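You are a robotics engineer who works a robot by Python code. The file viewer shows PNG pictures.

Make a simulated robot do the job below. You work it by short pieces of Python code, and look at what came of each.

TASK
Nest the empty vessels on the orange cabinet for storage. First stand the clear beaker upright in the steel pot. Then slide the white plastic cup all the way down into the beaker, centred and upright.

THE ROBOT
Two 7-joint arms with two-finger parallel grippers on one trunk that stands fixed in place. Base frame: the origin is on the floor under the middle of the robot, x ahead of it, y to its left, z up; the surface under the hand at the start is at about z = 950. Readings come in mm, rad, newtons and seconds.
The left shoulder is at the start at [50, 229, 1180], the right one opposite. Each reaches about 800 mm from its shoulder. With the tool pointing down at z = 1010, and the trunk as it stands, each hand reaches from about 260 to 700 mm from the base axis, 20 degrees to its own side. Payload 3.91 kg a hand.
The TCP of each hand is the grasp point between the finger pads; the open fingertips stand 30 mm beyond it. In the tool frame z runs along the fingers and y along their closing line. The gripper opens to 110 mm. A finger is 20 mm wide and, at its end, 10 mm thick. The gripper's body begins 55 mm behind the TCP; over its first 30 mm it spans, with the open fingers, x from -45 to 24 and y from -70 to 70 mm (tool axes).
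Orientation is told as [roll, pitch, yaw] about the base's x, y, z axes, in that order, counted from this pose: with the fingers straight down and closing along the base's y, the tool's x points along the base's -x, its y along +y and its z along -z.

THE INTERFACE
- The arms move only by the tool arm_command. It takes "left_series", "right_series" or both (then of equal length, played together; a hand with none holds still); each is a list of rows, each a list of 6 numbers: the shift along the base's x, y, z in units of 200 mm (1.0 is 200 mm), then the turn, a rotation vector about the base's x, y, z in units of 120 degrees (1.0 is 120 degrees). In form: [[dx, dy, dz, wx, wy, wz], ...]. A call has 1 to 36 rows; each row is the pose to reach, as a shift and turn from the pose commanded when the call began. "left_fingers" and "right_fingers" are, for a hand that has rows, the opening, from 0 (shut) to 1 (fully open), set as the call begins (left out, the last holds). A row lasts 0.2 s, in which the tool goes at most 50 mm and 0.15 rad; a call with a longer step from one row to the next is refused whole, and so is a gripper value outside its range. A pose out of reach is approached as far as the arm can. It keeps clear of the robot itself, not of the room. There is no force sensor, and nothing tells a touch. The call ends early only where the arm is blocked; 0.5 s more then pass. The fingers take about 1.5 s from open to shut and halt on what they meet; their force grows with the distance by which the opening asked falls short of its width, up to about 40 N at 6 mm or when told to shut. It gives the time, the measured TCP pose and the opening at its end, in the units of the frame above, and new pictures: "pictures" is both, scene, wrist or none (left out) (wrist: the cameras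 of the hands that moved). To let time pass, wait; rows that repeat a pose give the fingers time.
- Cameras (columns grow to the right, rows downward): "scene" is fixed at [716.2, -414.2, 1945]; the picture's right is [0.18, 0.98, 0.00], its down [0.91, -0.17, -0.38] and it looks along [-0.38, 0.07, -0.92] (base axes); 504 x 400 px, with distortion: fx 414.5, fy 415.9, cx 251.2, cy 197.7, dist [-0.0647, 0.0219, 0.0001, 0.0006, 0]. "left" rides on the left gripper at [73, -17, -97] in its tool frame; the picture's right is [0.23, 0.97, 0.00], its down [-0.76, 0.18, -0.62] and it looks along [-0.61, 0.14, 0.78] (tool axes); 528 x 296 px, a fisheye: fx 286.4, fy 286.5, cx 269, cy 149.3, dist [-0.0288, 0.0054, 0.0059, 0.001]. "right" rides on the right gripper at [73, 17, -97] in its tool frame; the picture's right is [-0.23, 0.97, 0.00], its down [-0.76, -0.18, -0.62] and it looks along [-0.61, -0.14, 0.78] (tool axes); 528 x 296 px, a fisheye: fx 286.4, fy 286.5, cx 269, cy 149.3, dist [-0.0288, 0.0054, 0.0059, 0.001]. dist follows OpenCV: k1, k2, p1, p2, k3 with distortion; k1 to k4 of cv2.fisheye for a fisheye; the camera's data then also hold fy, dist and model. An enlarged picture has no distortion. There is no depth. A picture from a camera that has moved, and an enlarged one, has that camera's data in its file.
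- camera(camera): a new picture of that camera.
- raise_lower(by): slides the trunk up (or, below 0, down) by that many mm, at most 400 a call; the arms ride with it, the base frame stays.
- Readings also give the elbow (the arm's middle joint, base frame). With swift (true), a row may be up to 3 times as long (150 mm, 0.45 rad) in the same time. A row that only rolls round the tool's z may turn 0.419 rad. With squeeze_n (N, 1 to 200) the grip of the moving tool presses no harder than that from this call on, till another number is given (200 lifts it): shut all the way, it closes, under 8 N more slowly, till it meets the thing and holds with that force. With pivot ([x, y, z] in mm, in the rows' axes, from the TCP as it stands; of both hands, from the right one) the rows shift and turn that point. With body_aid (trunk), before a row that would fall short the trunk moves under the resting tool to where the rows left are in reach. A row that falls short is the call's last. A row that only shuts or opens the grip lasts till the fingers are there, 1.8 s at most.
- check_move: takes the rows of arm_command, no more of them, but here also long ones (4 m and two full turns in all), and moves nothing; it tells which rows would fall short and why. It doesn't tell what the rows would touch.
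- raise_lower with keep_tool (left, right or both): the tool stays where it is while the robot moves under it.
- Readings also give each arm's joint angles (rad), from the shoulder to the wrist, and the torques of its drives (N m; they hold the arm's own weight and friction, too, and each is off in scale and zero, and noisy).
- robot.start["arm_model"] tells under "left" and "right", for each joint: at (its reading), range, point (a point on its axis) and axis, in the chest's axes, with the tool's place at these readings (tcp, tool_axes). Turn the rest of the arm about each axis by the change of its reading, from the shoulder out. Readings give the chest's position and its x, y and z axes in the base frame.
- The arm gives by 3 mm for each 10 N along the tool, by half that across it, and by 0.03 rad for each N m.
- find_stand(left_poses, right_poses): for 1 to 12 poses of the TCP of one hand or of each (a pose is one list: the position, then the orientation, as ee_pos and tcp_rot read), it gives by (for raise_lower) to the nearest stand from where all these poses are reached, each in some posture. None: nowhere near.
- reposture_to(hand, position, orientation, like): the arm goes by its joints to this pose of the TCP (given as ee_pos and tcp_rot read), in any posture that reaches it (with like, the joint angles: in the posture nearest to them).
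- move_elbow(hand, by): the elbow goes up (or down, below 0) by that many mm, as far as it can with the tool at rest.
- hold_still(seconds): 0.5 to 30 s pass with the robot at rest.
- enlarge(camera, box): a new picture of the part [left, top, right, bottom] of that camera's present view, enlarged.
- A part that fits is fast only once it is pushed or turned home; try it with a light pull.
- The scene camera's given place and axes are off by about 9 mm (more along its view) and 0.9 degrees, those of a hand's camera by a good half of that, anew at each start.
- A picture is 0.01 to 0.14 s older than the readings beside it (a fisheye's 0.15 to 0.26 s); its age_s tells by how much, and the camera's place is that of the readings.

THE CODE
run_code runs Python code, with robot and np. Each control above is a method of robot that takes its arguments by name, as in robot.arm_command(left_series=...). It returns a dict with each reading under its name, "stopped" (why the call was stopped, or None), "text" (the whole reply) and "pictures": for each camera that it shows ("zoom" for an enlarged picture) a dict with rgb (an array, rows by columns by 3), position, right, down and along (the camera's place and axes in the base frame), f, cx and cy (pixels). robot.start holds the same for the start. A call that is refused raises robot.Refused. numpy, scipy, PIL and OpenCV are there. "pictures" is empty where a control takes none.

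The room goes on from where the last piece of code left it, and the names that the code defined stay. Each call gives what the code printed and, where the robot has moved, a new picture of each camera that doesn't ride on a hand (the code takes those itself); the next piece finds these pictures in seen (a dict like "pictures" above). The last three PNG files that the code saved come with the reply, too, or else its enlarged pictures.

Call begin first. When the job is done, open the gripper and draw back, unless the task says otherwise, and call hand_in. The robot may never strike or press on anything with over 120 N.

Request:
begin()

```text
The code runs in /workdir/runs/start0.
time: 0.0
left_ee_pos: [347.3, -61.7, 1294.3]
left_tcp_rot: [-0.003, -0.001, 0.002]
left_finger_gap: 110.0
left_joint angles: [2.164, -0.005, -1.283, 1.272, -1.042, 1.967, -1.665]
left_joint torques: [11.29, 3.09, 5.19, -3.38, 0.02, 0.01, 0.08]
left_elbow: [301.8, 211.2, 1359.0]
right_ee_pos: [324.5, -363.5, 1271.4]
right_tcp_rot: [-0.001, 0.0, 0.0]
right_finger_gap: 109.7
right_joint angles: [0.026, 2.182, 0.483, 1.777, -0.836, 1.852, -2.679]
right_joint torques: [5.42, 7.97, 4.83, -2.05, -0.1, 0.05, 0.05]
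right_elbow: [60.5, -477.0, 1365.4]
trunk travel left (down, up): [-400.0, 103.0]
chest position: [-0.0, -0.4, 1180.1]
chest axes: [[1.0, 0.0, 0.0], [0.0, 1.0, 0.0], [0.0, 0.0, 1.0]]
at 0 s; pictures: scene
```

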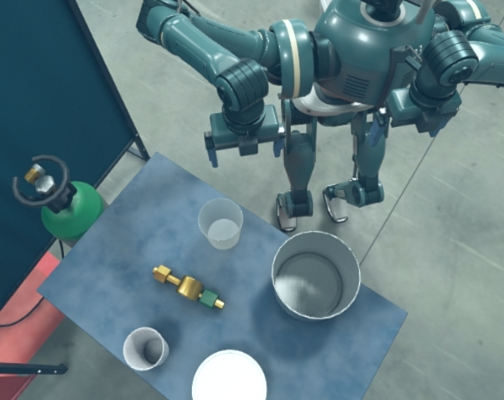

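```python
import numpy as np, cv2
from PIL import Image
print(robot.start.keys())
def save(p,name):
    Image.fromarray(p['rgb']).save(name)
r=robot.enlarge(camera='scene',box=[100,170,400,400]); 
z=r['pictures']['zoom']; print({k:v for k,v in z.items() if k!='rgb'}, z['rgb'].shape); save(z,'z.png')
for c in ['left','right']:
    r=robot.camera(camera=c); p=r['pictures'][c]; print({k:v for k,v in p.items() if k!='rgb'}); 
    Image.fromarray(p['rgb']).resize((1056,592),Image.LANCZOS).save(c+'.png')
print(robot.start['arm_model'])
```

```text
dict_keys(['stopped', 'text', 'time', 'left_ee_pos', 'left_tcp_rot', 'left_finger_gap', 'left_joint angles', 'left_joint torques', 'left_elbow', 'right_ee_pos', 'right_tcp_rot', 'right_finger_gap', 'right_joint angles', 'right_joint torques', 'right_elbow', 'trunk travel left (down, up)', 'chest position', 'chest axes', 'pictures', 'arm_model'])
{'position': array([ 716.2, -414.2, 1945. ]), 'right': array([0.1794, 0.9838, 0.    ]), 'down': array([ 0.9082, -0.1656, -0.3843]), 'along': array([-0.3781,  0.069 , -0.9232]), 'f': 681.4, 'cx': 254.3, 'cy': 51.1, 'age_s': 0.051} (396, 504, 3)
{'position': array([ 274.4,  -78.2, 1390.9]), 'right': array([-0.2296,  0.9733,  0.    ]), 'down': array([0.7602, 0.1794, 0.6245]), 'along': array([ 0.6077,  0.1434, -0.7811]), 'f': 286.4, 'cx': 269.0, 'cy': 149.3, 'fy': 286.5, 'dist': array([-0.0288,  0.0054,  0.0059,  0.001 ]), 'model': 'fisheye', 'age_s': 0.167}
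{'position': array([ 250.5, -346.4, 1368.9]), 'right': array([2.263e-01, 9.740e-01, 4.000e-04]), 'down': array([ 0.7618, -0.1772,  0.623 ]), 'along': array([ 0.607 , -0.1407, -0.7821]), 'f': 286.4, 'cx': 269.0, 'cy': 149.3, 'fy': 286.5, 'dist': array([-0.0288,  0.0054,  0.0059,  0.001 ]), 'model': 'fisheye', 'age_s': 0.193}
{'left': {'at': [2.16421, -0.00489, -1.28299, 1.27147, -1.04144, 1.96734, -1.66592], 'range': [[-1.15192, 2.96706], [-0.40143, 2.56563], [-2.56563, 2.56563], [0.03491, 2.51327], [-2.86234, 2.86234], [-2.00713, 2.00713], [-3.00197, 3.00197]], 'point': [[50.0, 164.6, 0.0], [50.0, 229.0, 0.0], [127.1, 228.5, 52.0], [303.7, 208.3, 178.0], [329.1, 125.7, 224.5], [347.2, -61.5, 303.5], [347.3, -61.5, 248.5]], 'axis': [[0.0, -1.0, 0.0], [-0.5592, 0.0, 0.829], [-0.829, 0.005, -0.5592], [0.535, -0.2839, -0.7957], [-0.089, 0.9177, -0.3872], [0.9953, 0.0965, 0.0001], [-0.0002, 0.0012, 1.0]], 'slides': [False, False, False, False, False, False, False], 'tcp': [347.3, -61.7, 113.5], 'tool_axes': [[-1.0, -0.0016, -0.0002], [-0.0016, 1.0, -0.0012], [0.0002, -0.0012, -1.0]]}, 'right': {'at': [0.02566, 2.18114, 0.48328, 1.77744, -0.83654, 1.85127, -2.67978], 'range': [[-1.15192, 2.96706], [-0.40143, 2.56563], [-2.56563, 2.56563], [0.03491, 2.51327], [-2.86234, 2.86234], [-2.00713, 2.00713], [-3.00197, 3.00197]], 'point': [[50.0, -164.6, 0.0], [50.0, -229.0, 0.0], [48.6, -305.2, 53.3], [63.0, -477.7, 185.7], [148.8, -451.5, 225.2], [324.2, -364.0, 281.7], [324.2, -364.0, 226.7]], 'axis': [[0.0, -1.0, 0.0], [-0.9997, 0.0, -0.0256], [-0.0147, -0.8194, 0.573], [-0.4831, 0.5075, 0.7135], [0.8598, 0.4288, 0.2772], [-0.4464, 0.8948, 0.0004], [0.0002, 0.0005, -1.0]], 'slides': [False, False, False, False, False, False, False], 'tcp': [324.2, -363.9, 91.7], 'tool_axes': [[-1.0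, -0.0009, -0.0002], [-0.0009, 1.0, 0.0005], [0.0002, 0.0005, -1.0]]}}
at 0 s; pictures: z.png, left.png, right.png
```

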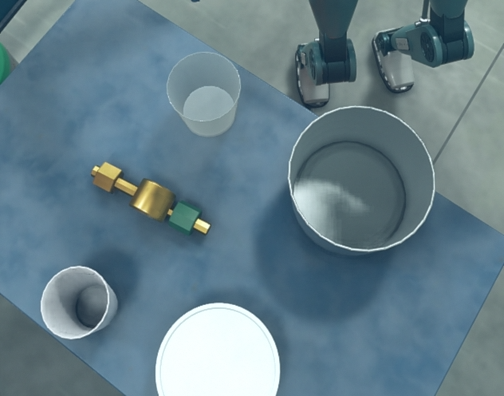

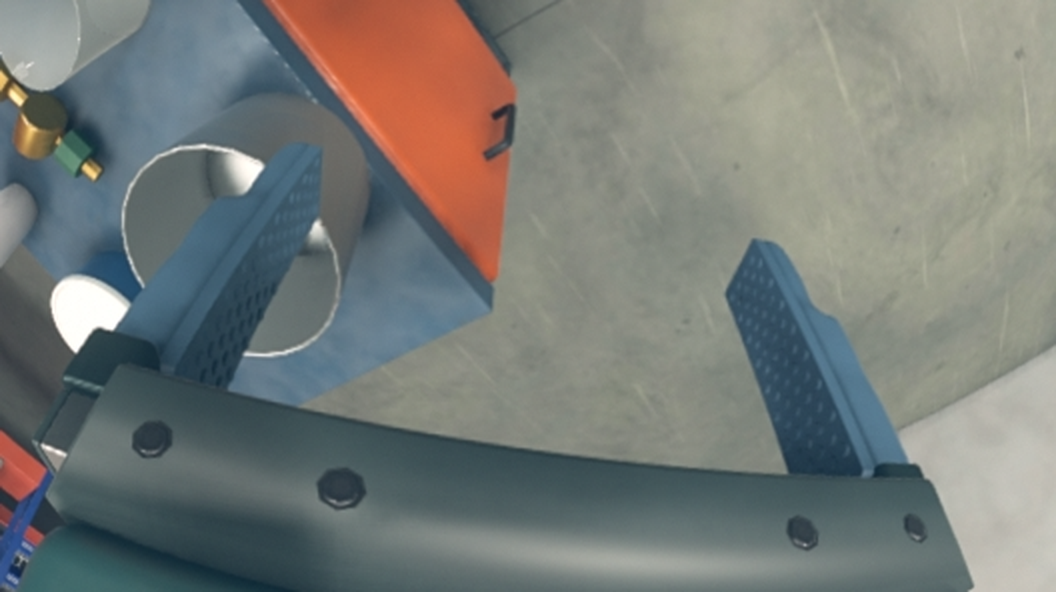

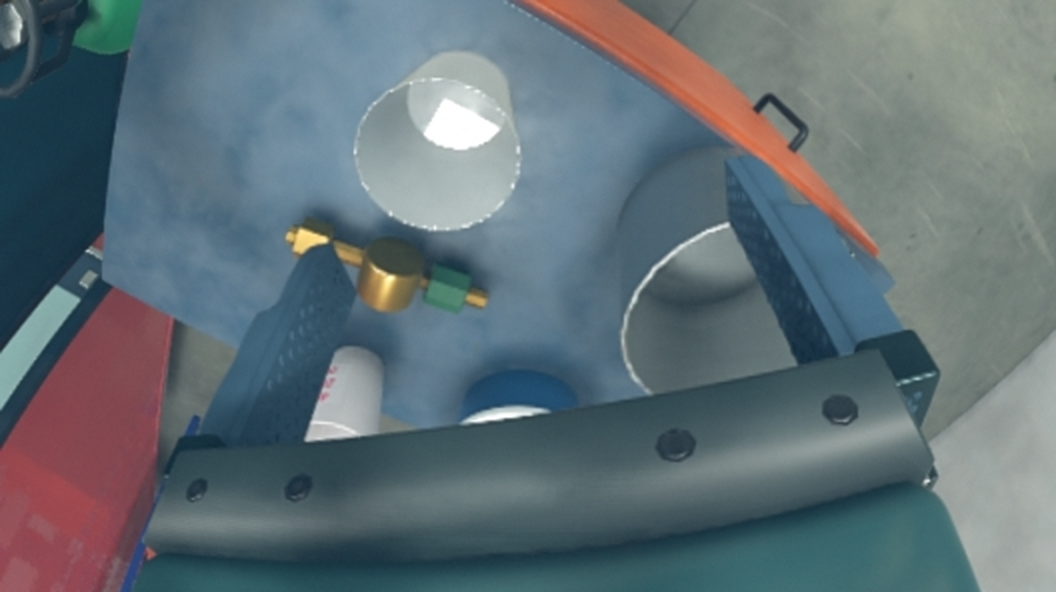

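```python
Z={}
for n,b in dict(beaker=[180,185,264,265],cup=[105,310,189,390],pot=[255,220,381,335]).items():
    r=robot.enlarge(camera='scene',box=b); z=r['pictures']['zoom']; Z[n]=z
    print(n,{k:v for k,v in z.items() if k!='rgb'}, z['rgb'].shape)
    Image.fromarray(z['rgb']).resize((z['rgb'].shape[1]*2,z['rgb'].shape[0]*2),Image.LANCZOS).save(n+'.png')
```

```text
beaker {'position': array([ 716.2, -414.2, 1945. ]), 'right': array([0.1794, 0.9838, 0.    ]), 'down': array([ 0.9082, -0.1656, -0.3843]), 'along': array([-0.3781,  0.069 , -0.9232]), 'f': 2048.6, 'cx': 396.9, 'cy': 62.7, 'age_s': 0.051} (396, 504, 3)
cup {'position': array([ 716.2, -414.2, 1945. ]), 'right': array([0.1794, 0.9838, 0.    ]), 'down': array([ 0.9082, -0.1656, -0.3843]), 'along': array([-0.3781,  0.069 , -0.9232]), 'f': 1975.3, 'cx': 756.7, 'cy': -536.6, 'age_s': 0.051} (396, 504, 3)
pot {'position': array([ 716.2, -414.2, 1945. ]), 'right': array([0.1794, 0.9838, 0.    ]), 'down': array([ 0.9082, -0.1656, -0.3843]), 'along': array([-0.3781,  0.069 , -0.9232]), 'f': 1409.5, 'cx': 22.1, 'cy': -75.6, 'age_s': 0.051} (396, 504, 3)
at 0 s; pictures: beaker.png, cup.png, pot.png
```

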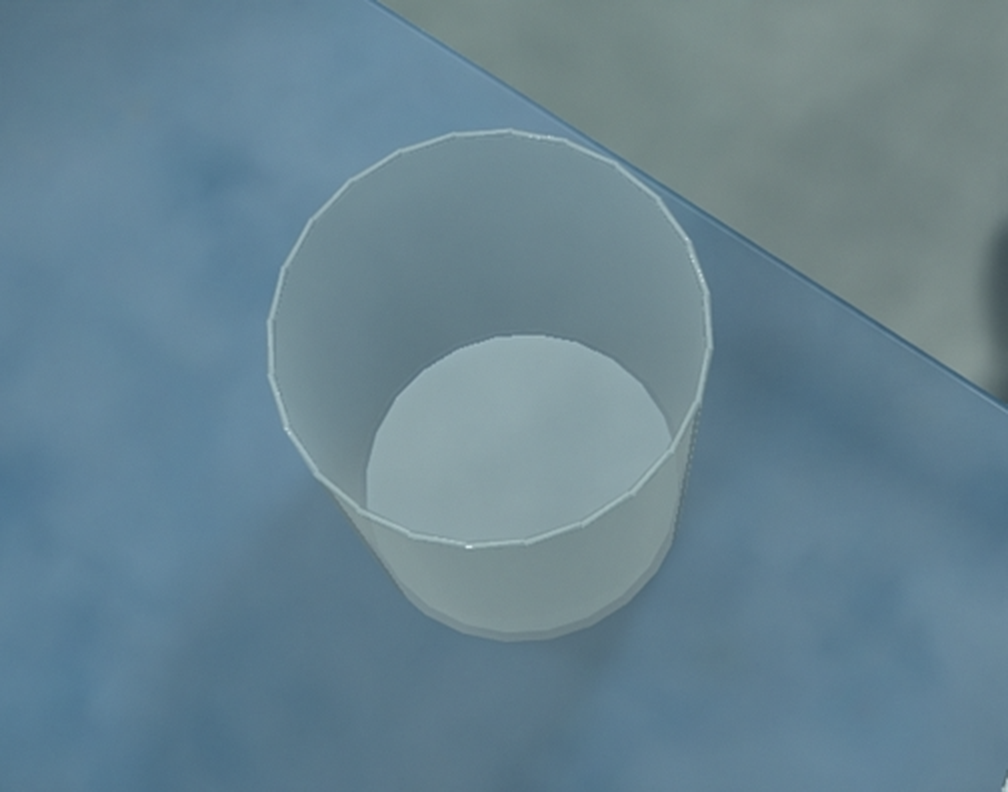

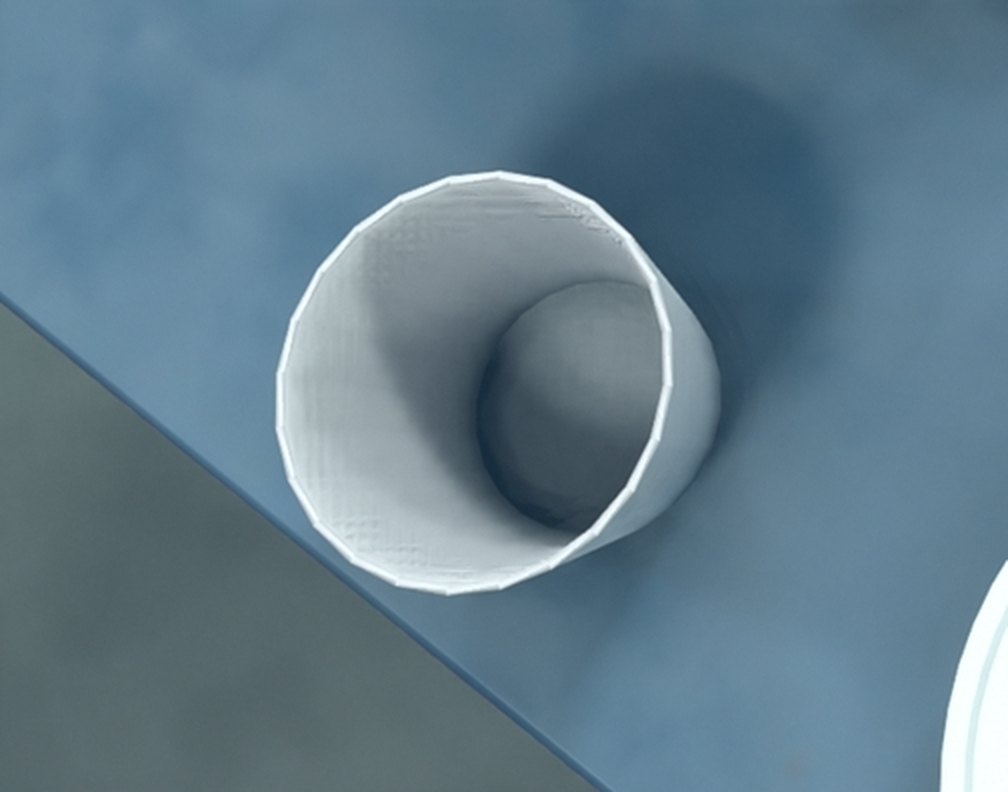

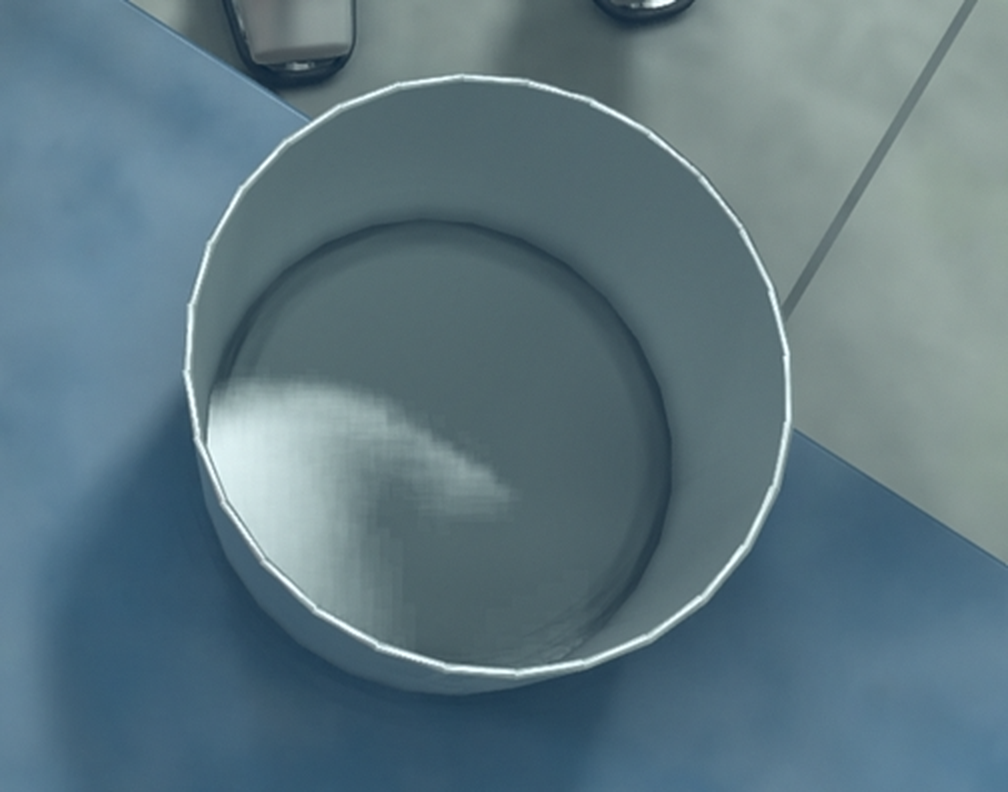

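```python
from scipy.optimize import least_squares
from scipy.spatial.transform import Rotation as Rot
def ray(p,u,v):
    u=np.atleast_1d(np.array(u,float)); v=np.atleast_1d(np.array(v,float))
    K=np.array([[p['f'],0,p['cx']],[0,p.get('fy',p['f']),p['cy']],[0,0,1.]])
    pts=np.stack([u,v],-1).reshape(-1,1,2)
    if p.get('model')=='fisheye':
        xd=(u-p['cx'])/p['f']; yd=(v-p['cy'])/p['fy']; td=np.hypot(xd,yd); k=p['dist']; t=td.copy()
        for _ in range(20):
            t=t-(t*(1+k[0]*t**2+k[1]*t**4+k[2]*t**6+k[3]*t**8)-td)/(1+3*k[0]*t**2+5*k[1]*t**4+7*k[2]*t**6+9*k[3]*t**8)
        s=np.sin(t)/np.maximum(td,1e-9); c=np.stack([xd*s,yd*s,np.cos(t)],-1)
    elif 'dist' in p:
        n=cv2.undistortPoints(pts,K,np.array(p['dist'],float)).reshape(-1,2); c=np.c_[n,np.ones(len(n))]
    else:
        c=np.stack([(u-p['cx'])/p['f'],(v-p['cy'])/p['f'],np.ones(len(u))],-1)
    d=c@np.array([p['right'],p['down'],p['along']]); return d/np.linalg.norm(d,axis=1,keepdims=True)
def proj(p,P):
    P=np.atleast_2d(np.array(P,float)); c=(P-p['position'])@np.array([p['right'],p['down'],p['along']]).T
    if p.get('model')=='fisheye':
        r=np.hypot(c[:,0],c[:,1]); t=np.arctan2(r,c[:,2]); k=p['dist']; td=t*(1+k[0]*t**2+k[1]*t**4+k[2]*t**6+k[3]*t**8)
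        return np.stack([p['cx']+p['f']*td*c[:,0]/np.maximum(r,1e-9),p['cy']+p['fy']*td*c[:,1]/np.maximum(r,1e-9)],-1)
    x=c[:,0]/c[:,2]; y=c[:,1]/c[:,2]
    if 'dist' in p:
        k1,k2,p1,p2,k3=p['dist']; r2=x*x+y*y; g=1+k1*r2+k2*r2**2+k3*r2**3
        x,y=x*g+2*p1*x*y+p2*(r2+2*x*x), y*g+p1*(r2+2*y*y)+2*p2*x*y
    return np.stack([p['cx']+p['f']*x,p['cy']+p.get('fy',p['f'])*y],-1)
def onz(p,uv,z,s=1):
    uv=(np.atleast_2d(np.array(uv,float))+.5)/s-.5; d=ray(p,uv[:,0],uv[:,1]); return p['position']+d*((z-p['position'][2])/d[:,2])[:,None]
def circ(P):
    A=np.c_[2*P[:,:2],np.ones(len(P))]; b=(P[:,:2]**2).sum(1); s=np.linalg.lstsq(A,b,rcond=None)[0]; R=np.sqrt(s[2]+s[0]**2+s[1]**2)
    return s[:2],R,np.std(np.linalg.norm(P[:,:2]-s[:2],axis=1))
D=dict(beaker=dict(rim=[(510,131),(566,141),(617,164),(659,198),(689,241),(707,292),(711,346),(698,401),(672,451),(633,493),(583,524),(527,542),(469,546),(412,535),(360,510),(318,475),(287,429),(271,376),(270,322),(284,268),(312,221),(351,181),(400,151),(454,134)],
  bot=[(520,641),(580,630),(630,601),(668,555),(460,632),(410,598)], inb=[(520,335),(590,351),(650,400),(440,357),(385,412),(367,480)]),
 cup=dict(rim=[(500,174),(549,183),(592,205),(628,239),(654,281),(667,331),(668,384),(656,438),(631,489),(595,533),(551,565),(500,586),(448,592),(397,583),(352,560),(316,524),(291,479),(280,428),(281,375),(293,322),(318,272),(355,229),(400,197),(449,179)],
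  bot=[(721,400),(715,358),(712,440),(690,480)], inb=[(610,281),(550,295),(500,338),(478,410),(495,480),(555,527)]),
 pot=dict(rim=[(463,76),(528,82),(591,102),(650,133),(702,177),(742,229),(771,290),(787,356),(789,424),(777,489),(748,549),(706,599),(650,639),(586,664),(517,674),(447,667),(379,645),(317,608),(264,560),(223,502),(197,438),(186,372),(190,306),(209,244),(241,189),(285,143),(338,107),(398,85)],
  bot=[(450,694),(380,683),(310,652),(255,600),(220,545)], inb=[(430,219),(330,240),(260,300),(560,258),(640,345),(672,450),(650,560),(600,630)]))
for n,d in D.items():
    p=Z[n]
    print(n,'bot',circ(onz(p,d['bot'],950,2)),'inb',circ(onz(p,d['inb'],953,2)))
    for z in range(1030,1130,10): print('   ',z,circ(onz(p,d['rim'],z,2)))
```

```text
beaker bot (array([ 393.3096153 , -424.94085736]), np.float64(41.07691870081733), np.float64(0.20474696597694342)) inb (array([ 392.67542173, -425.95090483]), np.float64(38.75096127309897), np.float64(0.23331658607664532))
    1030 (array([ 381.05998778, -426.28807028]), np.float64(52.320869529181984), np.float64(0.1393611143662651))
    1040 (array([ 384.72272016, -426.15596022]), np.float64(51.74905674744845), np.float64(0.13783804207811684))
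    1050 (array([ 388.38545253, -426.02385016]), np.float64(51.177243965708996), np.float64(0.1363149697899618))
    1060 (array([ 392.04818491, -425.89174011]), np.float64(50.605431183964015), np.float64(0.13479189750180504))
    1070 (array([ 395.71091728, -425.75963005]), np.float64(50.03361840222667), np.float64(0.1332688252136495))
    1080 (array([ 399.37364965, -425.62751999]), np.float64(49.46180562048489), np.float64(0.13174575292549176))
    1090 (array([ 403.03638203, -425.49540993]), np.float64(48.88999283874744), np.float64(0.13022268063733947))
    1100 (array([ 406.6991144 , -425.36329987]), np.float64(48.31818005701056), np.float64(0.12869960834918445))
    1110 (array([ 410.36184678, -425.23118982]), np.float64(47.74636727526726), np.float64(0.12717653606102577))
    1120 (array([ 414.02457915, -425.09907976]), np.float64(47.17455449352965), np.float64(0.12565346377286665))
cup bot (array([ 641.71540225, -618.27701922]), np.float64(26.823125352484002), np.float64(0.08566898899752247)) inb (array([ 641.48684711, -620.45509989]), np.float64(27.550226784412626), np.float64(0.18087004586052594))
    1030 (array([ 637.41755994, -629.84584448]), np.float64(42.55637511562969), np.float64(0.19111662452292796))
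    1040 (array([ 638.27857021, -627.4890593 ]), np.float64(42.091278119836666), np.float64(0.18902791824399032))
    1050 (array([ 639.13958049, -625.13227411]), np.float64(41.62618112403424), np.float64(0.18693921196505517))
    1060 (array([ 640.00059076, -622.77548893]), np.float64(41.16108412822633), np.float64(0.18485050568611056))
    1070 (array([ 640.86160104, -620.41870374]), np.float64(40.69598713243206), np.float64(0.18276179940717194))
    1080 (array([ 641.72261131, -618.06191856]), np.float64(40.23089013663382), np.float64(0.1806730931282447))
    1090 (array([ 642.58362158, -615.70513337]), np.float64(39.76579314083878), np.float64(0.1785843868492993))
    1100 (array([ 643.44463186, -613.34834819]), np.float64(39.30069614503893), np.float64(0.17649568057036563))
    1110 (array([ 644.30564213, -610.991563  ]), np.float64(38.835599149231825), np.float64(0.17440697429143248))
    1120 (array([ 645.16665241, -608.63477781]), np.float64(38.370502153434664), np.float64(0.17231826801249256))
pot bot (array([ 557.11920702, -245.78750788]), np.float64(83.39445822723229), np.float64(0.20809926051162833)) inb (array([ 556.78884062, -243.96380137]), np.float64(80.88684975991032), np.float64(0.3825590616461605))
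    1030 (array([ 546.39339104, -235.93714806]), np.float64(98.35736696193287), np.float64(0.4094576260511274))
    1040 (array([ 548.24920097, -237.88537595]), np.float64(97.28242306070865), np.float64(0.40498267931832355))
    1050 (array([ 550.10501091, -239.83360384]), np.float64(96.20747915948735), np.float64(0.40050773258553307))
    1060 (array([ 551.96082084, -241.78183173]), np.float64(95.13253525826244), np.float64(0.3960327858527254))
    1070 (array([ 553.81663078, -243.73005962]), np.float64(94.0575913570379), np.float64(0.39155783911994063))
    1080 (array([ 555.67244071, -245.67828751]), np.float64(92.98264745581487), np.float64(0.387082892387131))
    1090 (array([ 557.52825064, -247.6265154 ]), np.float64(91.90770355459192), np.float64(0.38260794565433265))
    1100 (array([ 559.38406058, -249.57474329]), np.float64(90.83275965337047), np.float64(0.37813299892152563))
    1110 (array([ 561.23987051, -251.52297118]), np.float64(89.75781575214643), np.float64(0.37365805218874054))
    1120 (array([ 563.09568045, -253.47119907]), np.float64(88.68287185092207), np.float64(0.36918310545593486))
at 0 s; pictures: none, as the robot has not moved
```

```python
R0=np.diag([-1.,1,-1])
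S={'last':robot.start}
def Rm(rpy): return Rot.from_euler('xyz',rpy).as_matrix()@R0
def rpy(R): return Rot.from_matrix(R@R0).as_euler('xyz')
def pose(h,r=None):
    r=r or S['last']; return np.array(r[h+'_ee_pos'],float),Rm(r[h+'_tcp_rot'])
CMD={h:pose(h) for h in ['left','right']}
def rows_to(h,P,R,step=25,astep=0.1,hold=0,ease=True):
    p0,Ra=CMD[h]; dp=np.array(P,float)-p0; w=Rot.from_matrix(R@Ra.T).as_rotvec()
    n=max(1,int(np.ceil(max(np.linalg.norm(dp)/step,np.linalg.norm(w)/astep)*(1.5 if ease else 1))))
    t=np.arange(1,n+1)/n
    if ease: t=3*t**2-2*t**3
    t=np.r_[t,np.ones(hold)]
    return dp,w,t
def show(h,r):
    print(h,'t',r['time'],'pos',r[h+'_ee_pos'],'rot',r[h+'_tcp_rot'],'gap',r[h+'_finger_gap'],'stopped',r['stopped'],'\n    q',r[h+'_joint angles'],'elbow',r[h+'_elbow'],'chest z',r['chest position'][2])
def move(h,P=None,R=None,step=30,astep=0.12,hold=0,quiet=False,**kw):
    p0,Ra=CMD[h]
    if P is None: P=p0
    if R is None: R=Ra
    dp,w,t=rows_to(h,P,R,step,astep,hold); t0=0
    for i in range(0,len(t),36):
        tt=t[i:i+36]
        rows=[list(map(float,np.r_[dp*(x-t0)/200,w*(x-t0)/np.radians(120)])) for x in tt]
        r=robot.arm_command(**{h+'_series':rows},**kw); S['last']=r; t0=tt[-1]
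        if r['stopped']:
            print('STOPPED',r['text']); CMD[h]=pose(h); return r
    CMD[h]=(np.array(P,float),R)
    e=np.linalg.norm(pose(h)[0]-P)
    if not quiet or e>3: show(h,r)
    if e>3: print('OFF BY',e, r['text'])
    return r
def check(h,P,R):
    dp,w,t=rows_to(h,P,R,45,0.14,ease=False)
    rows=[list(map(float,np.r_[dp*x/200,w*x/np.radians(120)])) for x in t]
    r=robot.check_move(**{h+'_series':rows}); print(r['text'])
check('right',[393,-425,1060],Rm([0,0,0]))
check('right',[557,-246,1070],Rm([0,0,0]))
check('right',[557,-246,1230],Rm([0,0,0]))
check('right',[642,-618,1090],Rm([0,0,-0.58]))
check('right',[642,-618,1090],Rm([0,-0.7,-0.58]))
print(robot.find_stand(right_poses=[[642,-618,1090,0,0,-0.58]])['text'])
for a in [0.5,0.6,0.7,0.8]: print(a,robot.find_stand(right_poses=[[642,-618,1090,0,-a,-0.58]])['text'])
```

```text
every row is in reach
every row is in reach
right hand would fall short: row 6 (row 6: joint 2 at its end (1 is at the shoulder); short by 26.0 mm and 0.0 rad; another posture of the arm reaches the last pose; with body_aid the robot looks for a place from which the rows are in reach)
right hand would fall short: row 7, 8, 9, 10 (row 7: joint 1, 7 at its end (1 is at the shoulder); short by 13.0 mm and 0.017 rad; no clear posture reaches the last pose from here; with body_aid the robot looks for a place from which the rows are in reach)
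every row is in reach
by: None
0.5 by: None
0.6 by: None
0.7 by: None
0.8 by: 0.0
at 0 s; pictures: scene
```

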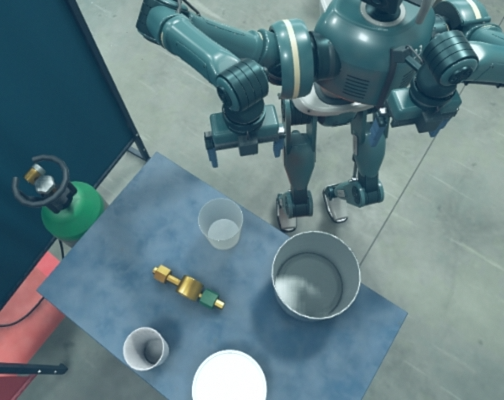

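```python
VIEWS=[]
def look(h,pts,margin=12,name=None,tag=None):
    r=robot.camera(camera=h); p=r['pictures'][h]; 
    uv=proj(p,pts); lo=uv.min(0)-margin; hi=uv.max(0)+margin
    box=[int(max(0,lo[0])),int(max(0,lo[1])),int(min(p['rgb'].shape[1],hi[0])),int(min(p['rgb'].shape[0],hi[1]))]
    r2=robot.enlarge(camera=h,box=box); z=r2['pictures']['zoom']
    v=dict(cam=h,full=p,zoom=z,tag=tag,pose=pose(h) if h!='scene' else None); VIEWS.append(v)
    return v
def ring(c,R,z,n=72):
    a=np.arange(n)*2*np.pi/n; return np.c_[c[0]+R*np.cos(a),c[1]+R*np.sin(a),np.full(n,z)]
BK=np.r_[ring((393,-425),52,1064),ring((393,-425),42,950)]
ims=[]
for P,y in [((345,-400,1230),0),((385,-425,1150),0),((370,-380,1170),-0.6),((330,-470,1170),0)]:
    r=move('right',P,Rm([0,0,y]),hold=2)
    v=look('right',BK,tag='bk'); ims.append(v['zoom']['rgb']); print(v['zoom']['rgb'].shape,v['zoom']['f'])
def mosaic(ims,name,nc=2,s=1):
    H=max(i.shape[0] for i in ims); W=max(i.shape[1] for i in ims); nr=(len(ims)+nc-1)//nc
    M=np.zeros((H*nr,W*nc,3),np.uint8)
    for k,i in enumerate(ims): M[k//nc*H:k//nc*H+i.shape[0],k%nc*W:k%nc*W+i.shape[1]]=i
    im=Image.fromarray(M)
    if s!=1: im=im.resize((int(im.width*s),int(im.height*s)),Image.LANCZOS)
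    im.save(name)
mosaic(ims,'m.png'); mosaic([v['full']['rgb'] for v in VIEWS],'f.png')
```

```text
right t 1.2 pos [344.9, -399.7, 1229.3] rot [-0.001, 0.0, 0.0] gap 109.7 stopped None 
    q [-0.016, 2.087, 0.415, 1.773, -0.969, 1.801, -2.752] elbow [71.9, -492.8, 1339.9] chest z 1180.1
(528, 528, 3) 1013.7
right t 2.8 pos [385.8, -424.7, 1149.8] rot [-0.001, 0.0, 0.0] gap 109.7 stopped None 
    q [-0.192, 2.03, 0.356, 1.759, -1.103, 1.614, -2.817] elbow [94.7, -505.3, 1317.6] chest z 1180.1
(528, 528, 3) 765.7
right t 4.9 pos [369.3, -380.4, 1171.9] rot [0.001, -0.004, -0.601] gap 109.7 stopped None 
    q [-0.11, 2.143, 0.323, 1.859, -0.976, 1.569, -2.126] elbow [86.2, -485.8, 1348.4] chest z 1180.1
(528, 528, 3) 873.4
right t 7.1 pos [328.7, -468.8, 1169.6] rot [0.006, 0.0, 0.007] gap 109.7 stopped None 
    q [0.239, 1.861, 0.113, 1.796, -1.197, 1.845, -2.889] elbow [48.8, -522.6, 1271.7] chest z 1178.7
(528, 528, 3) 838.1
at 7 s; pictures: scene, m.png, f.png
```

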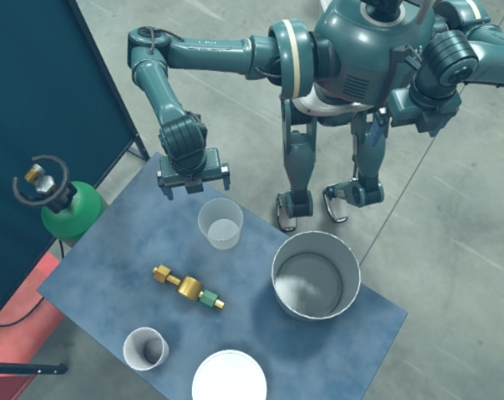

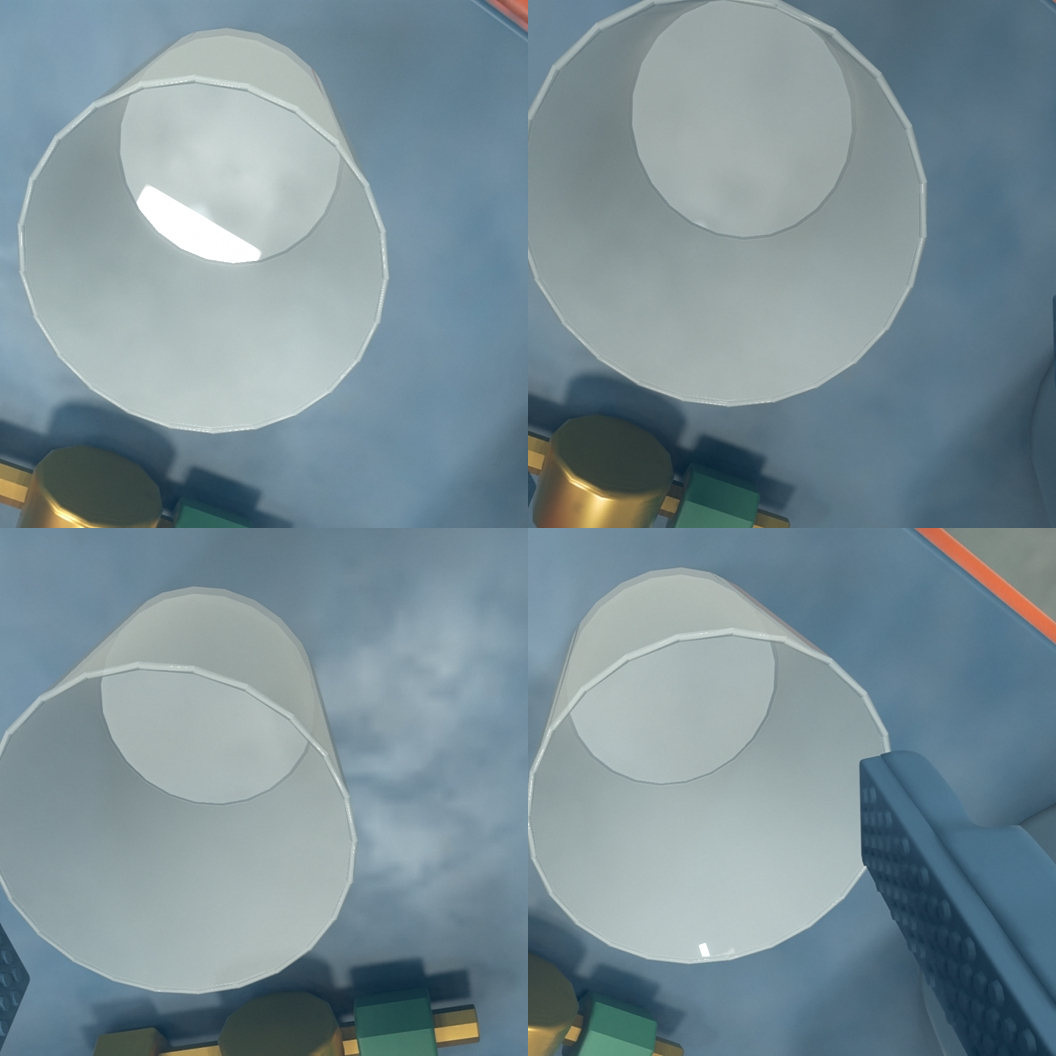

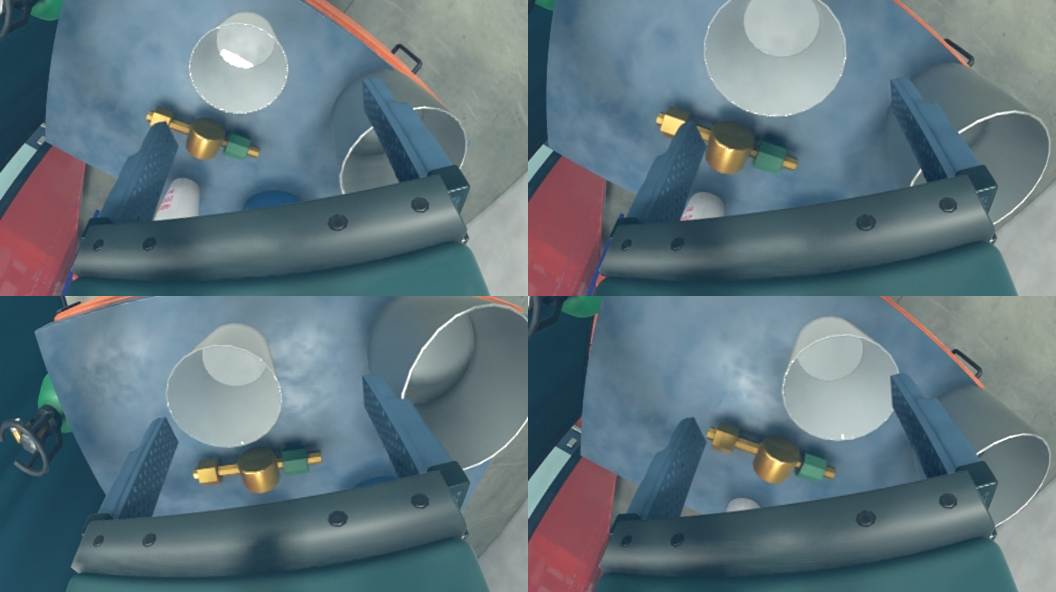

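```python
for v in VIEWS: print({k:np.round(x,3) for k,x in v['zoom'].items() if k!='rgb'})
from scipy.ndimage import map_coordinates, gaussian_filter
rimpts=[[(195,78),(242,85),(287,102),(327,130),(358,170),(379,218),(386,270),(381,320),(358,366),(318,402),(269,425),(214,431),(155,423),(102,398),(60,360),(33,314),(21,268),(21,220),(36,173),(62,133),(100,103),(145,84)],
 [(780,3),(830,32),(877,73),(908,125),(924,186),(921,247),(900,306),(860,358),(803,392),(734,405),(666,397),(600,367),(550,320),(560,72),(600,32),(650,5)],
 [(142,666),(192,669),(242,684),(288,711),(323,748),(347,795),(354,845),(346,896),(318,941),(272,976),(213,992),(148,987),(84,964),(30,924),(10,740),(45,698),(90,675)],
 [(733,631),(782,639),(828,660),(864,696),(885,741),(850,889),(810,927),(755,954),(696,962),(638,952),(586,921),(550,880),(532,830),(532,778),(549,727),(584,685),(628,653),(680,635)]]
off=[(0,0),(528,0),(0,528),(528,528)]
def refine_ridge(p,c,R,z,w=8,n=120,sig=1.5):
    g=gaussian_filter(p['rgb'].astype(float).mean(2),sig); P=ring(c,R,z,n); uv=proj(p,P); 
    t=np.roll(uv,-1,0)-np.roll(uv,1,0); t/=np.linalg.norm(t,axis=1,keepdims=True); nr=np.c_[t[:,1],-t[:,0]]
    out=[]; s=np.arange(-w,w+.01,.25)
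    for a,b in zip(uv,nr):
        q=a+np.outer(s,b)
        if q.min()<5 or q[:,0].max()>g.shape[1]-6 or q[:,1].max()>g.shape[0]-6: continue
        f=lambda d: map_coordinates(g,[q[:,1]+d*b[1],q[:,0]+d*b[0]],order=1)
        sc=np.minimum(f(0)-f(4),f(0)-f(-4)); k=sc.argmax()
        if sc[k]>3 and 0<k<len(s)-1: out.append(q[k])
    return np.array(out)
OBS=[]
for v,pts,o in zip(VIEWS,rimpts,off):
    uv=np.array(pts,float)-o
    for z in (1050,1064,1078): print(z,circ(onz(v['zoom'],uv,z)))
    c,R,_=circ(onz(v['zoom'],uv,1064)); q=refine_ridge(v['zoom'],c,R,1064); print(len(q),circ(onz(v['zoom'],q,1064)))
    OBS.append((v,'bk_rim',q))
```

```text
{'position': array([ 271.8, -383.1, 1326.1]), 'right': array([ 0.226,  0.974, -0.001]), 'down': array([ 0.762, -0.176,  0.623]), 'along': array([ 0.607, -0.141, -0.782]), 'f': np.float64(1013.7), 'cx': np.float64(317.4), 'cy': np.float64(560.6), 'age_s': np.float64(0.205)}
{'position': array([ 311.6, -407.8, 1247.3]), 'right': array([0.226, 0.974, 0.001]), 'down': array([ 0.762, -0.177,  0.622]), 'along': array([ 0.606, -0.14 , -0.783]), 'f': np.float64(765.7), 'cx': np.float64(258.8), 'cy': np.float64(493.6), 'age_s': np.float64(0.192)}
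{'position': array([ 318.5, -325.5, 1269.5]), 'right': array([0.74 , 0.673, 0.003]), 'down': array([ 0.525, -0.579,  0.624]), 'along': array([ 0.421, -0.46 , -0.782]), 'f': np.float64(873.4), 'cx': np.float64(315.8), 'cy': np.float64(459.2), 'age_s': np.float64(0.184)}
{'position': array([ 256.5, -453.7, 1268.1]), 'right': array([0.223, 0.975, 0.006]), 'down': array([ 0.762, -0.178,  0.623]), 'along': array([ 0.608, -0.134, -0.782]), 'f': np.float64(838.1), 'cx': np.float64(40.5), 'cy': np.float64(448.8), 'age_s': np.float64(0.193)}
1050 (array([ 377.70383623, -440.71617106]), np.float64(52.05156991420346), np.float64(0.3432266488110137))
1064 (array([ 372.33384816, -437.79467017]), np.float64(49.41222917244746), np.float64(0.32582290711103135))
1078 (array([ 366.96386009, -434.87316929]), np.float64(46.77288843069098), np.float64(0.30841916541105663))
106 (array([ 371.52180546, -437.86757803]), np.float64(48.635580004783975), np.float64(0.2097162098863314))
1050 (array([ 377.00222796, -440.52555941]), np.float64(52.582319973295746), np.float64(0.7945585422610572))
1064 (array([ 372.36142111, -438.20342139]), np.float64(48.85118728386208), np.float64(0.7381783111833633))
1078 (array([ 367.72061426, -435.88128337]), np.float64(45.12005459442059), np.float64(0.6817980801056612))
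65 (array([ 371.47541221, -437.6315358 ]), np.float64(48.048625192398454), np.float64(0.14756344006383407))
1050 (array([ 373.0563961 , -444.86569552]), np.float64(52.17163246874195), np.float64(0.38371315999751443))
1064 (array([ 369.57671708, -437.25239376]), np.float64(48.84405682153859), np.float64(0.3592394276969886))
1078 (array([ 366.09703806, -429.63909199]), np.float64(45.51648117433291), np.float64(0.3347656953964641))
77 (array([ 368.59952955, -437.3335688 ]), np.float64(48.37660652974481), np.float64(0.2697632087318216))
1050 (array([ 377.89631941, -438.2492971 ]), np.float64(52.10001809708574), np.float64(0.8877682880888442))
1064 (array([ 370.10380005, -439.24108912]), np.float64(48.755679475537), np.float64(0.8307817863316649))
1078 (array([ 362.3112807 , -440.23288115]), np.float64(45.41134085399247), np.float64(0.7737952845744593))
67 (array([ 369.83588655, -439.67939624]), np.float64(48.417979540403884), np.float64(0.6448640727255593))
at 7 s; pictures: none, as the robot has not moved
```

```python
BK=np.r_[ring((370,-438),52,1064),ring((370,-438),42,950)]
ims=[]
for ctr,y,pt,z in [(-45,-1.2,0,1150),(-40,-2.0,0,1150),(-10,-2.0,0,1115),(-20,-1.0,0,1115)]:
    P=np.array([370+ctr*np.cos(y),-438+ctr*np.sin(y),z]); R=Rm([0,pt,y])
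    check('right',P,R)
    r=move('right',P,R,hold=2)
    v=look('right',BK,tag='bk'); ims.append(v['zoom']['rgb'])
mosaic(ims,'m.png'); mosaic([v['full']['rgb'] for v in VIEWS[-4:]],'f.png')
```

```text
every row is in reach
right t 10.5 pos [353.1, -395.9, 1152.3] rot [-0.004, 0.0, -1.196] gap 109.7 stopped None 
    q [0.014, 2.14, 0.138, 1.923, -0.988, 1.508, -1.576] elbow [67.6, -490.9, 1350.8] chest z 1180.5
every row is in reach
right t 13.0 pos [386.6, -400.5, 1150.1] rot [-0.001, -0.001, -2.002] gap 109.7 stopped None 
    q [-0.124, 2.318, 0.093, 1.799, -0.852, 1.367, -0.906] elbow [98.9, -453.4, 1388.1] chest z 1180.1
every row is in reach
right t 14.1 pos [373.6, -430.0, 1113.9] rot [-0.001, 0.001, -2.0] gap 109.7 stopped None 
    q [-0.072, 2.231, -0.024, 1.843, -0.946, 1.319, -0.935] elbow [82.1, -473.9, 1367.2] chest z 1180.1
every row is in reach
right t 17.2 pos [358.1, -421.4, 1114.9] rot [0.006, 0.002, -1.004] gap 109.7 stopped None 
    q [0.01, 2.059, 0.056, 1.911, -1.086, 1.463, -1.812] elbow [69.3, -500.8, 1326.7] chest z 1177.4
at 17 s; pictures: scene, m.png, f.png
```

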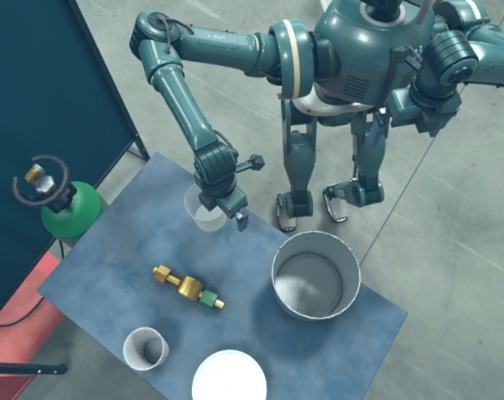

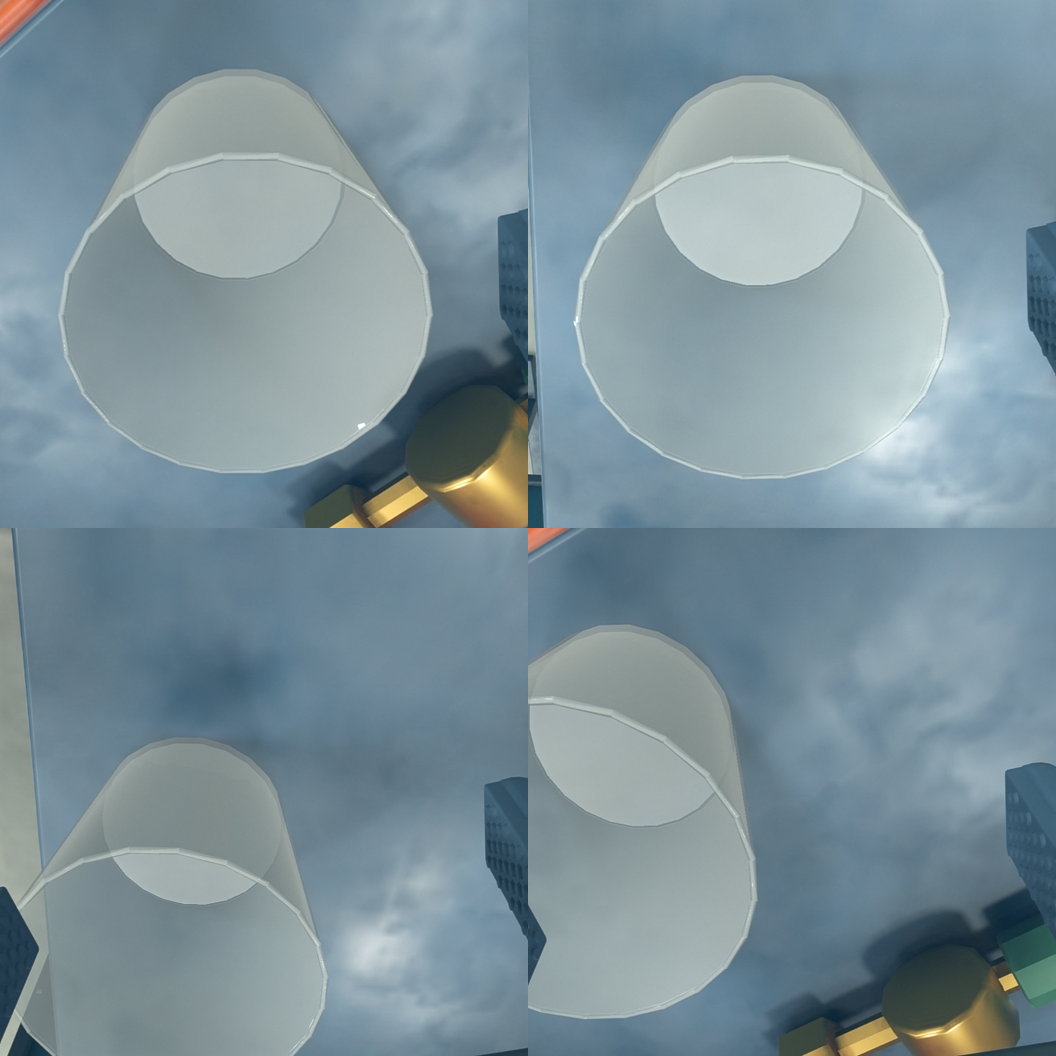

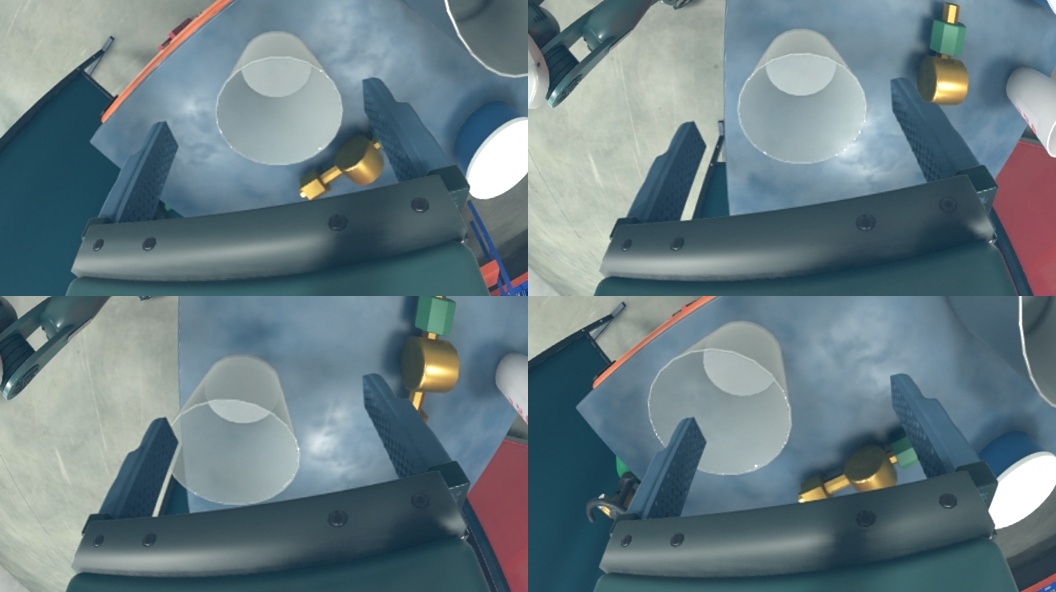

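```python
rimpts2=[[(223,156),(279,156),(329,169),(373,193),(406,228),(426,271),(429,316),(418,366),(389,410),(342,447),(280,469),(213,470),(148,452),(99,418),(70,371),(62,320),(66,272),(89,229),(126,193),(171,169)],
 [(733,159),(789,159),(840,171),(884,196),(918,230),(940,272),(946,319),(937,368),(910,413),(864,452),(803,474),(735,476),(670,459),(619,425),(588,378),(577,325),(582,275),(602,232),(637,196),(682,171)],
 [(132,850),(180,851),(225,861),(266,880),(298,907),(318,942),(325,980),(319,1020),(86,859),(45,879)],
 [(553,699),(613,712),(665,738),(708,775),(738,817),(753,864),(755,907),(746,946),(723,979),(687,1003),(640,1016),(586,1017),(540,1008)]]
for v,pts,o in zip(VIEWS[4:],rimpts2,off):
    uv=np.array(pts,float)-o
    for z in (1050,1064,1078): print(z,circ(onz(v['zoom'],uv,z)))
    c,R,_=circ(onz(v['zoom'],uv,1064)); q=refine_ridge(v['zoom'],c,R,1064); print(len(q),circ(onz(v['zoom'],q,1064)))
    OBS.append((v,'bk_rim',q))
v=look('scene',np.r_[ring((370,-450),80,1064),ring((370,-450),80,950)]); mosaic([v['zoom']['rgb']],'z.png',1,2)
```

```text
1050 (array([ 367.24659619, -443.33060164]), np.float64(52.24806189497088), np.float64(0.3418164068319778))
1064 (array([ 365.40025519, -434.68033114]), np.float64(48.544401811274874), np.float64(0.31758638305659853))
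1078 (array([ 363.5539142 , -426.03006065]), np.float64(44.840741727581495), np.float64(0.29335635928122317))
105 (array([ 364.97886049, -434.4022502 ]), np.float64(47.798211392000134), np.float64(0.3034694985073379))
1050 (array([ 360.29076243, -439.17222271]), np.float64(52.46335986788089), np.float64(0.2938760587931864))
1064 (array([ 365.41146093, -432.18132181]), np.float64(48.72741359041431), np.float64(0.27294897424028847))
1078 (array([ 370.53215944, -425.1904209 ]), np.float64(44.99146731294917), np.float64(0.25202188968738504))
119 (array([ 365.55286531, -432.38033884]), np.float64(48.14346770582008), np.float64(0.49335777421066246))
1050 (array([ 309.36083004, -465.79167086]), np.float64(52.157622477739366), np.float64(0.36398753828583924))
1064 (array([ 318.93769538, -457.49481164]), np.float64(47.630612467227564), np.float64(0.3323953154963683))
1078 (array([ 328.51456072, -449.19795242]), np.float64(43.10360245672725), np.float64(0.3008030927067878))
63 (array([ 318.26218701, -457.30591354]), np.float64(47.24917678867544), np.float64(0.22112915957208082))
1050 (array([ 317.62046999, -470.40453433]), np.float64(52.26710940902235), np.float64(0.7847163222899368))
1064 (array([ 318.92444417, -460.13978152]), np.float64(47.747408780719255), np.float64(0.7168594445129272))
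1078 (array([ 320.22841836, -449.8750287 ]), np.float64(43.22770815240331), np.float64(0.6490025667359279))
49 (array([ 317.4784933, -459.6248302]), np.float64(47.13128592886417), np.float64(0.2411328255093211))
at 17 s; pictures: z.png
```

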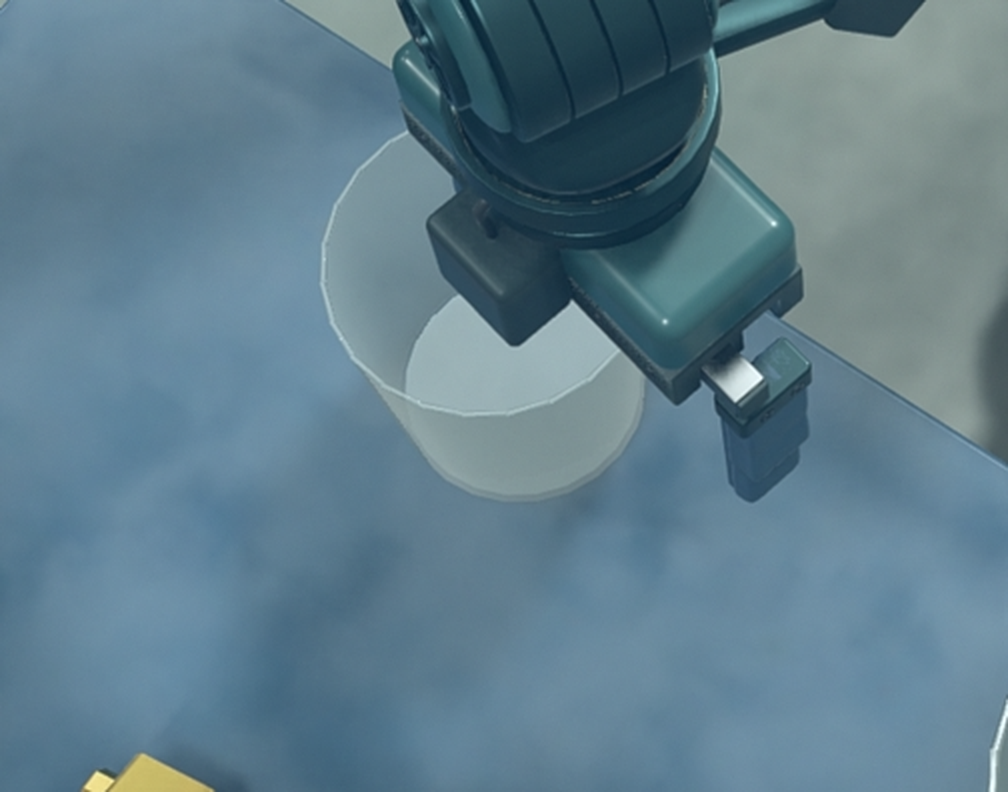

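```python
# outer bottom edge & inner bottom edge points (mosaic px)
botpts=[[(225,29),(255,32),(283,45),(197,34),(172,46)],[],[(197,587),(230,590),(260,602),(165,594),(140,607)],[(682,568),(712,574),(650,572),(620,583),(595,604)],
 [(238,69),(270,73),(298,86),(205,74),(178,89)],[(755,75),(785,78),(813,90),(722,80),(695,93)],[(190,737),(222,742),(250,756),(158,742),(130,756)],[(620,625),(655,631),(688,649),(588,628),(560,640)]]
inbpts=[[(120,140),(128,190),(150,222),(235,263),(285,250),(322,215),(338,175)],[(633,110),(645,175),(690,222),(745,238),(800,220),(840,170),(851,115)],[(102,700),(118,752),(160,790),(215,804),(265,792),(300,757)],[(575,725),(605,765),(660,784),(715,771),(757,733),(776,680)],
 [(138,205),(165,248),(205,272),(240,279),(280,270),(320,240),(342,195)],[(658,210),(680,252),(720,278),(760,286),(800,276),(840,245),(861,200)],[(115,862),(150,892),(195,904),(235,897),(258,884)],[(535,735),(562,785),(605,818),(645,827),(690,815),(710,798)]]
OBS2=[]
for i,v in enumerate(VIEWS[:8]):
    o=off[i%4]
    if botpts[i]: OBS2.append((v,'bot',np.array(botpts[i],float)-o,i))
    OBS2.append((v,'inb',np.array(inbpts[i],float)-o,i))
def corr(p,e):
    # e: 3 translation (camera axes), 3 rotation (camera axes)
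    A=np.array([p['right'],p['down'],p['along']]); q=dict(p)
    q['position']=p['position']+e[:3]@A; B=Rot.from_rotvec(e[3:6]).as_matrix().T@A
    q['right'],q['down'],q['along']=B; return q
def cres(p,uv,c,R,z):
    P=onz(p,uv,z); return np.linalg.norm(P[:,:2]-c,axis=1)-R
def res(x):
    e=x[:6]; c1=x[6:8]; c2=x[8:10]; zr,Rr,zb,Rb,dzi,Ri=x[10:16]; out=[e[:3]/3,e[3:]/0.006]
    J=x[16:].reshape(-1,6); out+=[(J[:,:3]/0.4).ravel(),(J[:,3:]/0.001).ravel(),[(dzi-3)/1.0]]
    for i,(v,k,q) in enumerate(OBS):
        out.append(cres(corr(v['zoom'],e+J[i]),q,c1 if i<6 else c2,Rr,zr)/0.6)
    for v,k,q,i in OBS2:
        p=corr(v['zoom'],e+J[i]); c=c1 if i<6 else c2
        out.append(cres(p,q,c,Rb,zb)/0.5 if k=='bot' else cres(p,q,c,Ri,zb+dzi)/0.5)
    return np.concatenate(out)
x0=np.r_[np.zeros(6),368,-436,318,-458,1062,49,950,40,3,38,np.zeros(48)]
s=least_squares(res,x0,loss='soft_l1'); x=s.x; sd=np.sqrt(np.diag(np.linalg.inv(s.jac.T@s.jac)))
np.set_printoptions(suppress=True,precision=4,linewidth=150)
print(x[:16]); print(sd[:16]); print(np.std(s.fun)); print(x[16:].reshape(-1,6))
ER=x[:6].copy()
p=corr(VIEWS[7]['full'],ER); P,R=VIEWS[7]['pose']
im=cv2.resize(p['rgb'],None,fx=2,fy=2,interpolation=cv2.INTER_CUBIC)
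for pp,col in ((p,(255,0,0)),(VIEWS[7]['full'],(0,255,0))):
  for sy in (-1,1):
    for sx in (-1,1):
        u=proj(pp,P+R@np.array([10*sx,55*sy,30]))[0]*2+.5; cv2.circle(im,tuple(np.round(u).astype(int)),2,col,-1)
Image.fromarray(im).save('f.png')
```

```text
[   4.7247   -4.5026   -2.5824    0.0027   -0.003    -0.0035  369.3316 -434.2281  318.68   -460.4381 1054.745    50.1315  945.5387   40.8068
    3.4587   39.4028]
[0.7012 3.3201 4.0612 0.0022 0.0035 0.0044 0.3327 0.3351 0.5707 0.5982 5.3172 0.2432 5.6259 0.363  1.0173 0.3221]
0.7287363387301109
[[ 0.1847 -0.1904 -0.1189  0.0012  0.0009  0.0005]
 [-0.3249 -0.1507  0.1708  0.0004  0.0001  0.0002]
 [ 0.0563 -0.6922  0.3047  0.0005  0.0004  0.0003]
 [ 0.0972  0.0053  0.1623  0.001  -0.0003 -0.0003]
 [ 0.0223  0.6824 -0.2188 -0.0007 -0.0003 -0.0002]
 [ 0.1023 -0.2055  0.1579 -0.0007  0.0004  0.0002]
 [-0.1625  0.0906 -0.332  -0.0006 -0.0006 -0.0002]
 [ 0.0085  0.8129 -0.1879 -0.0007 -0.0005 -0.0005]]
at 17 s; pictures: f.png
```

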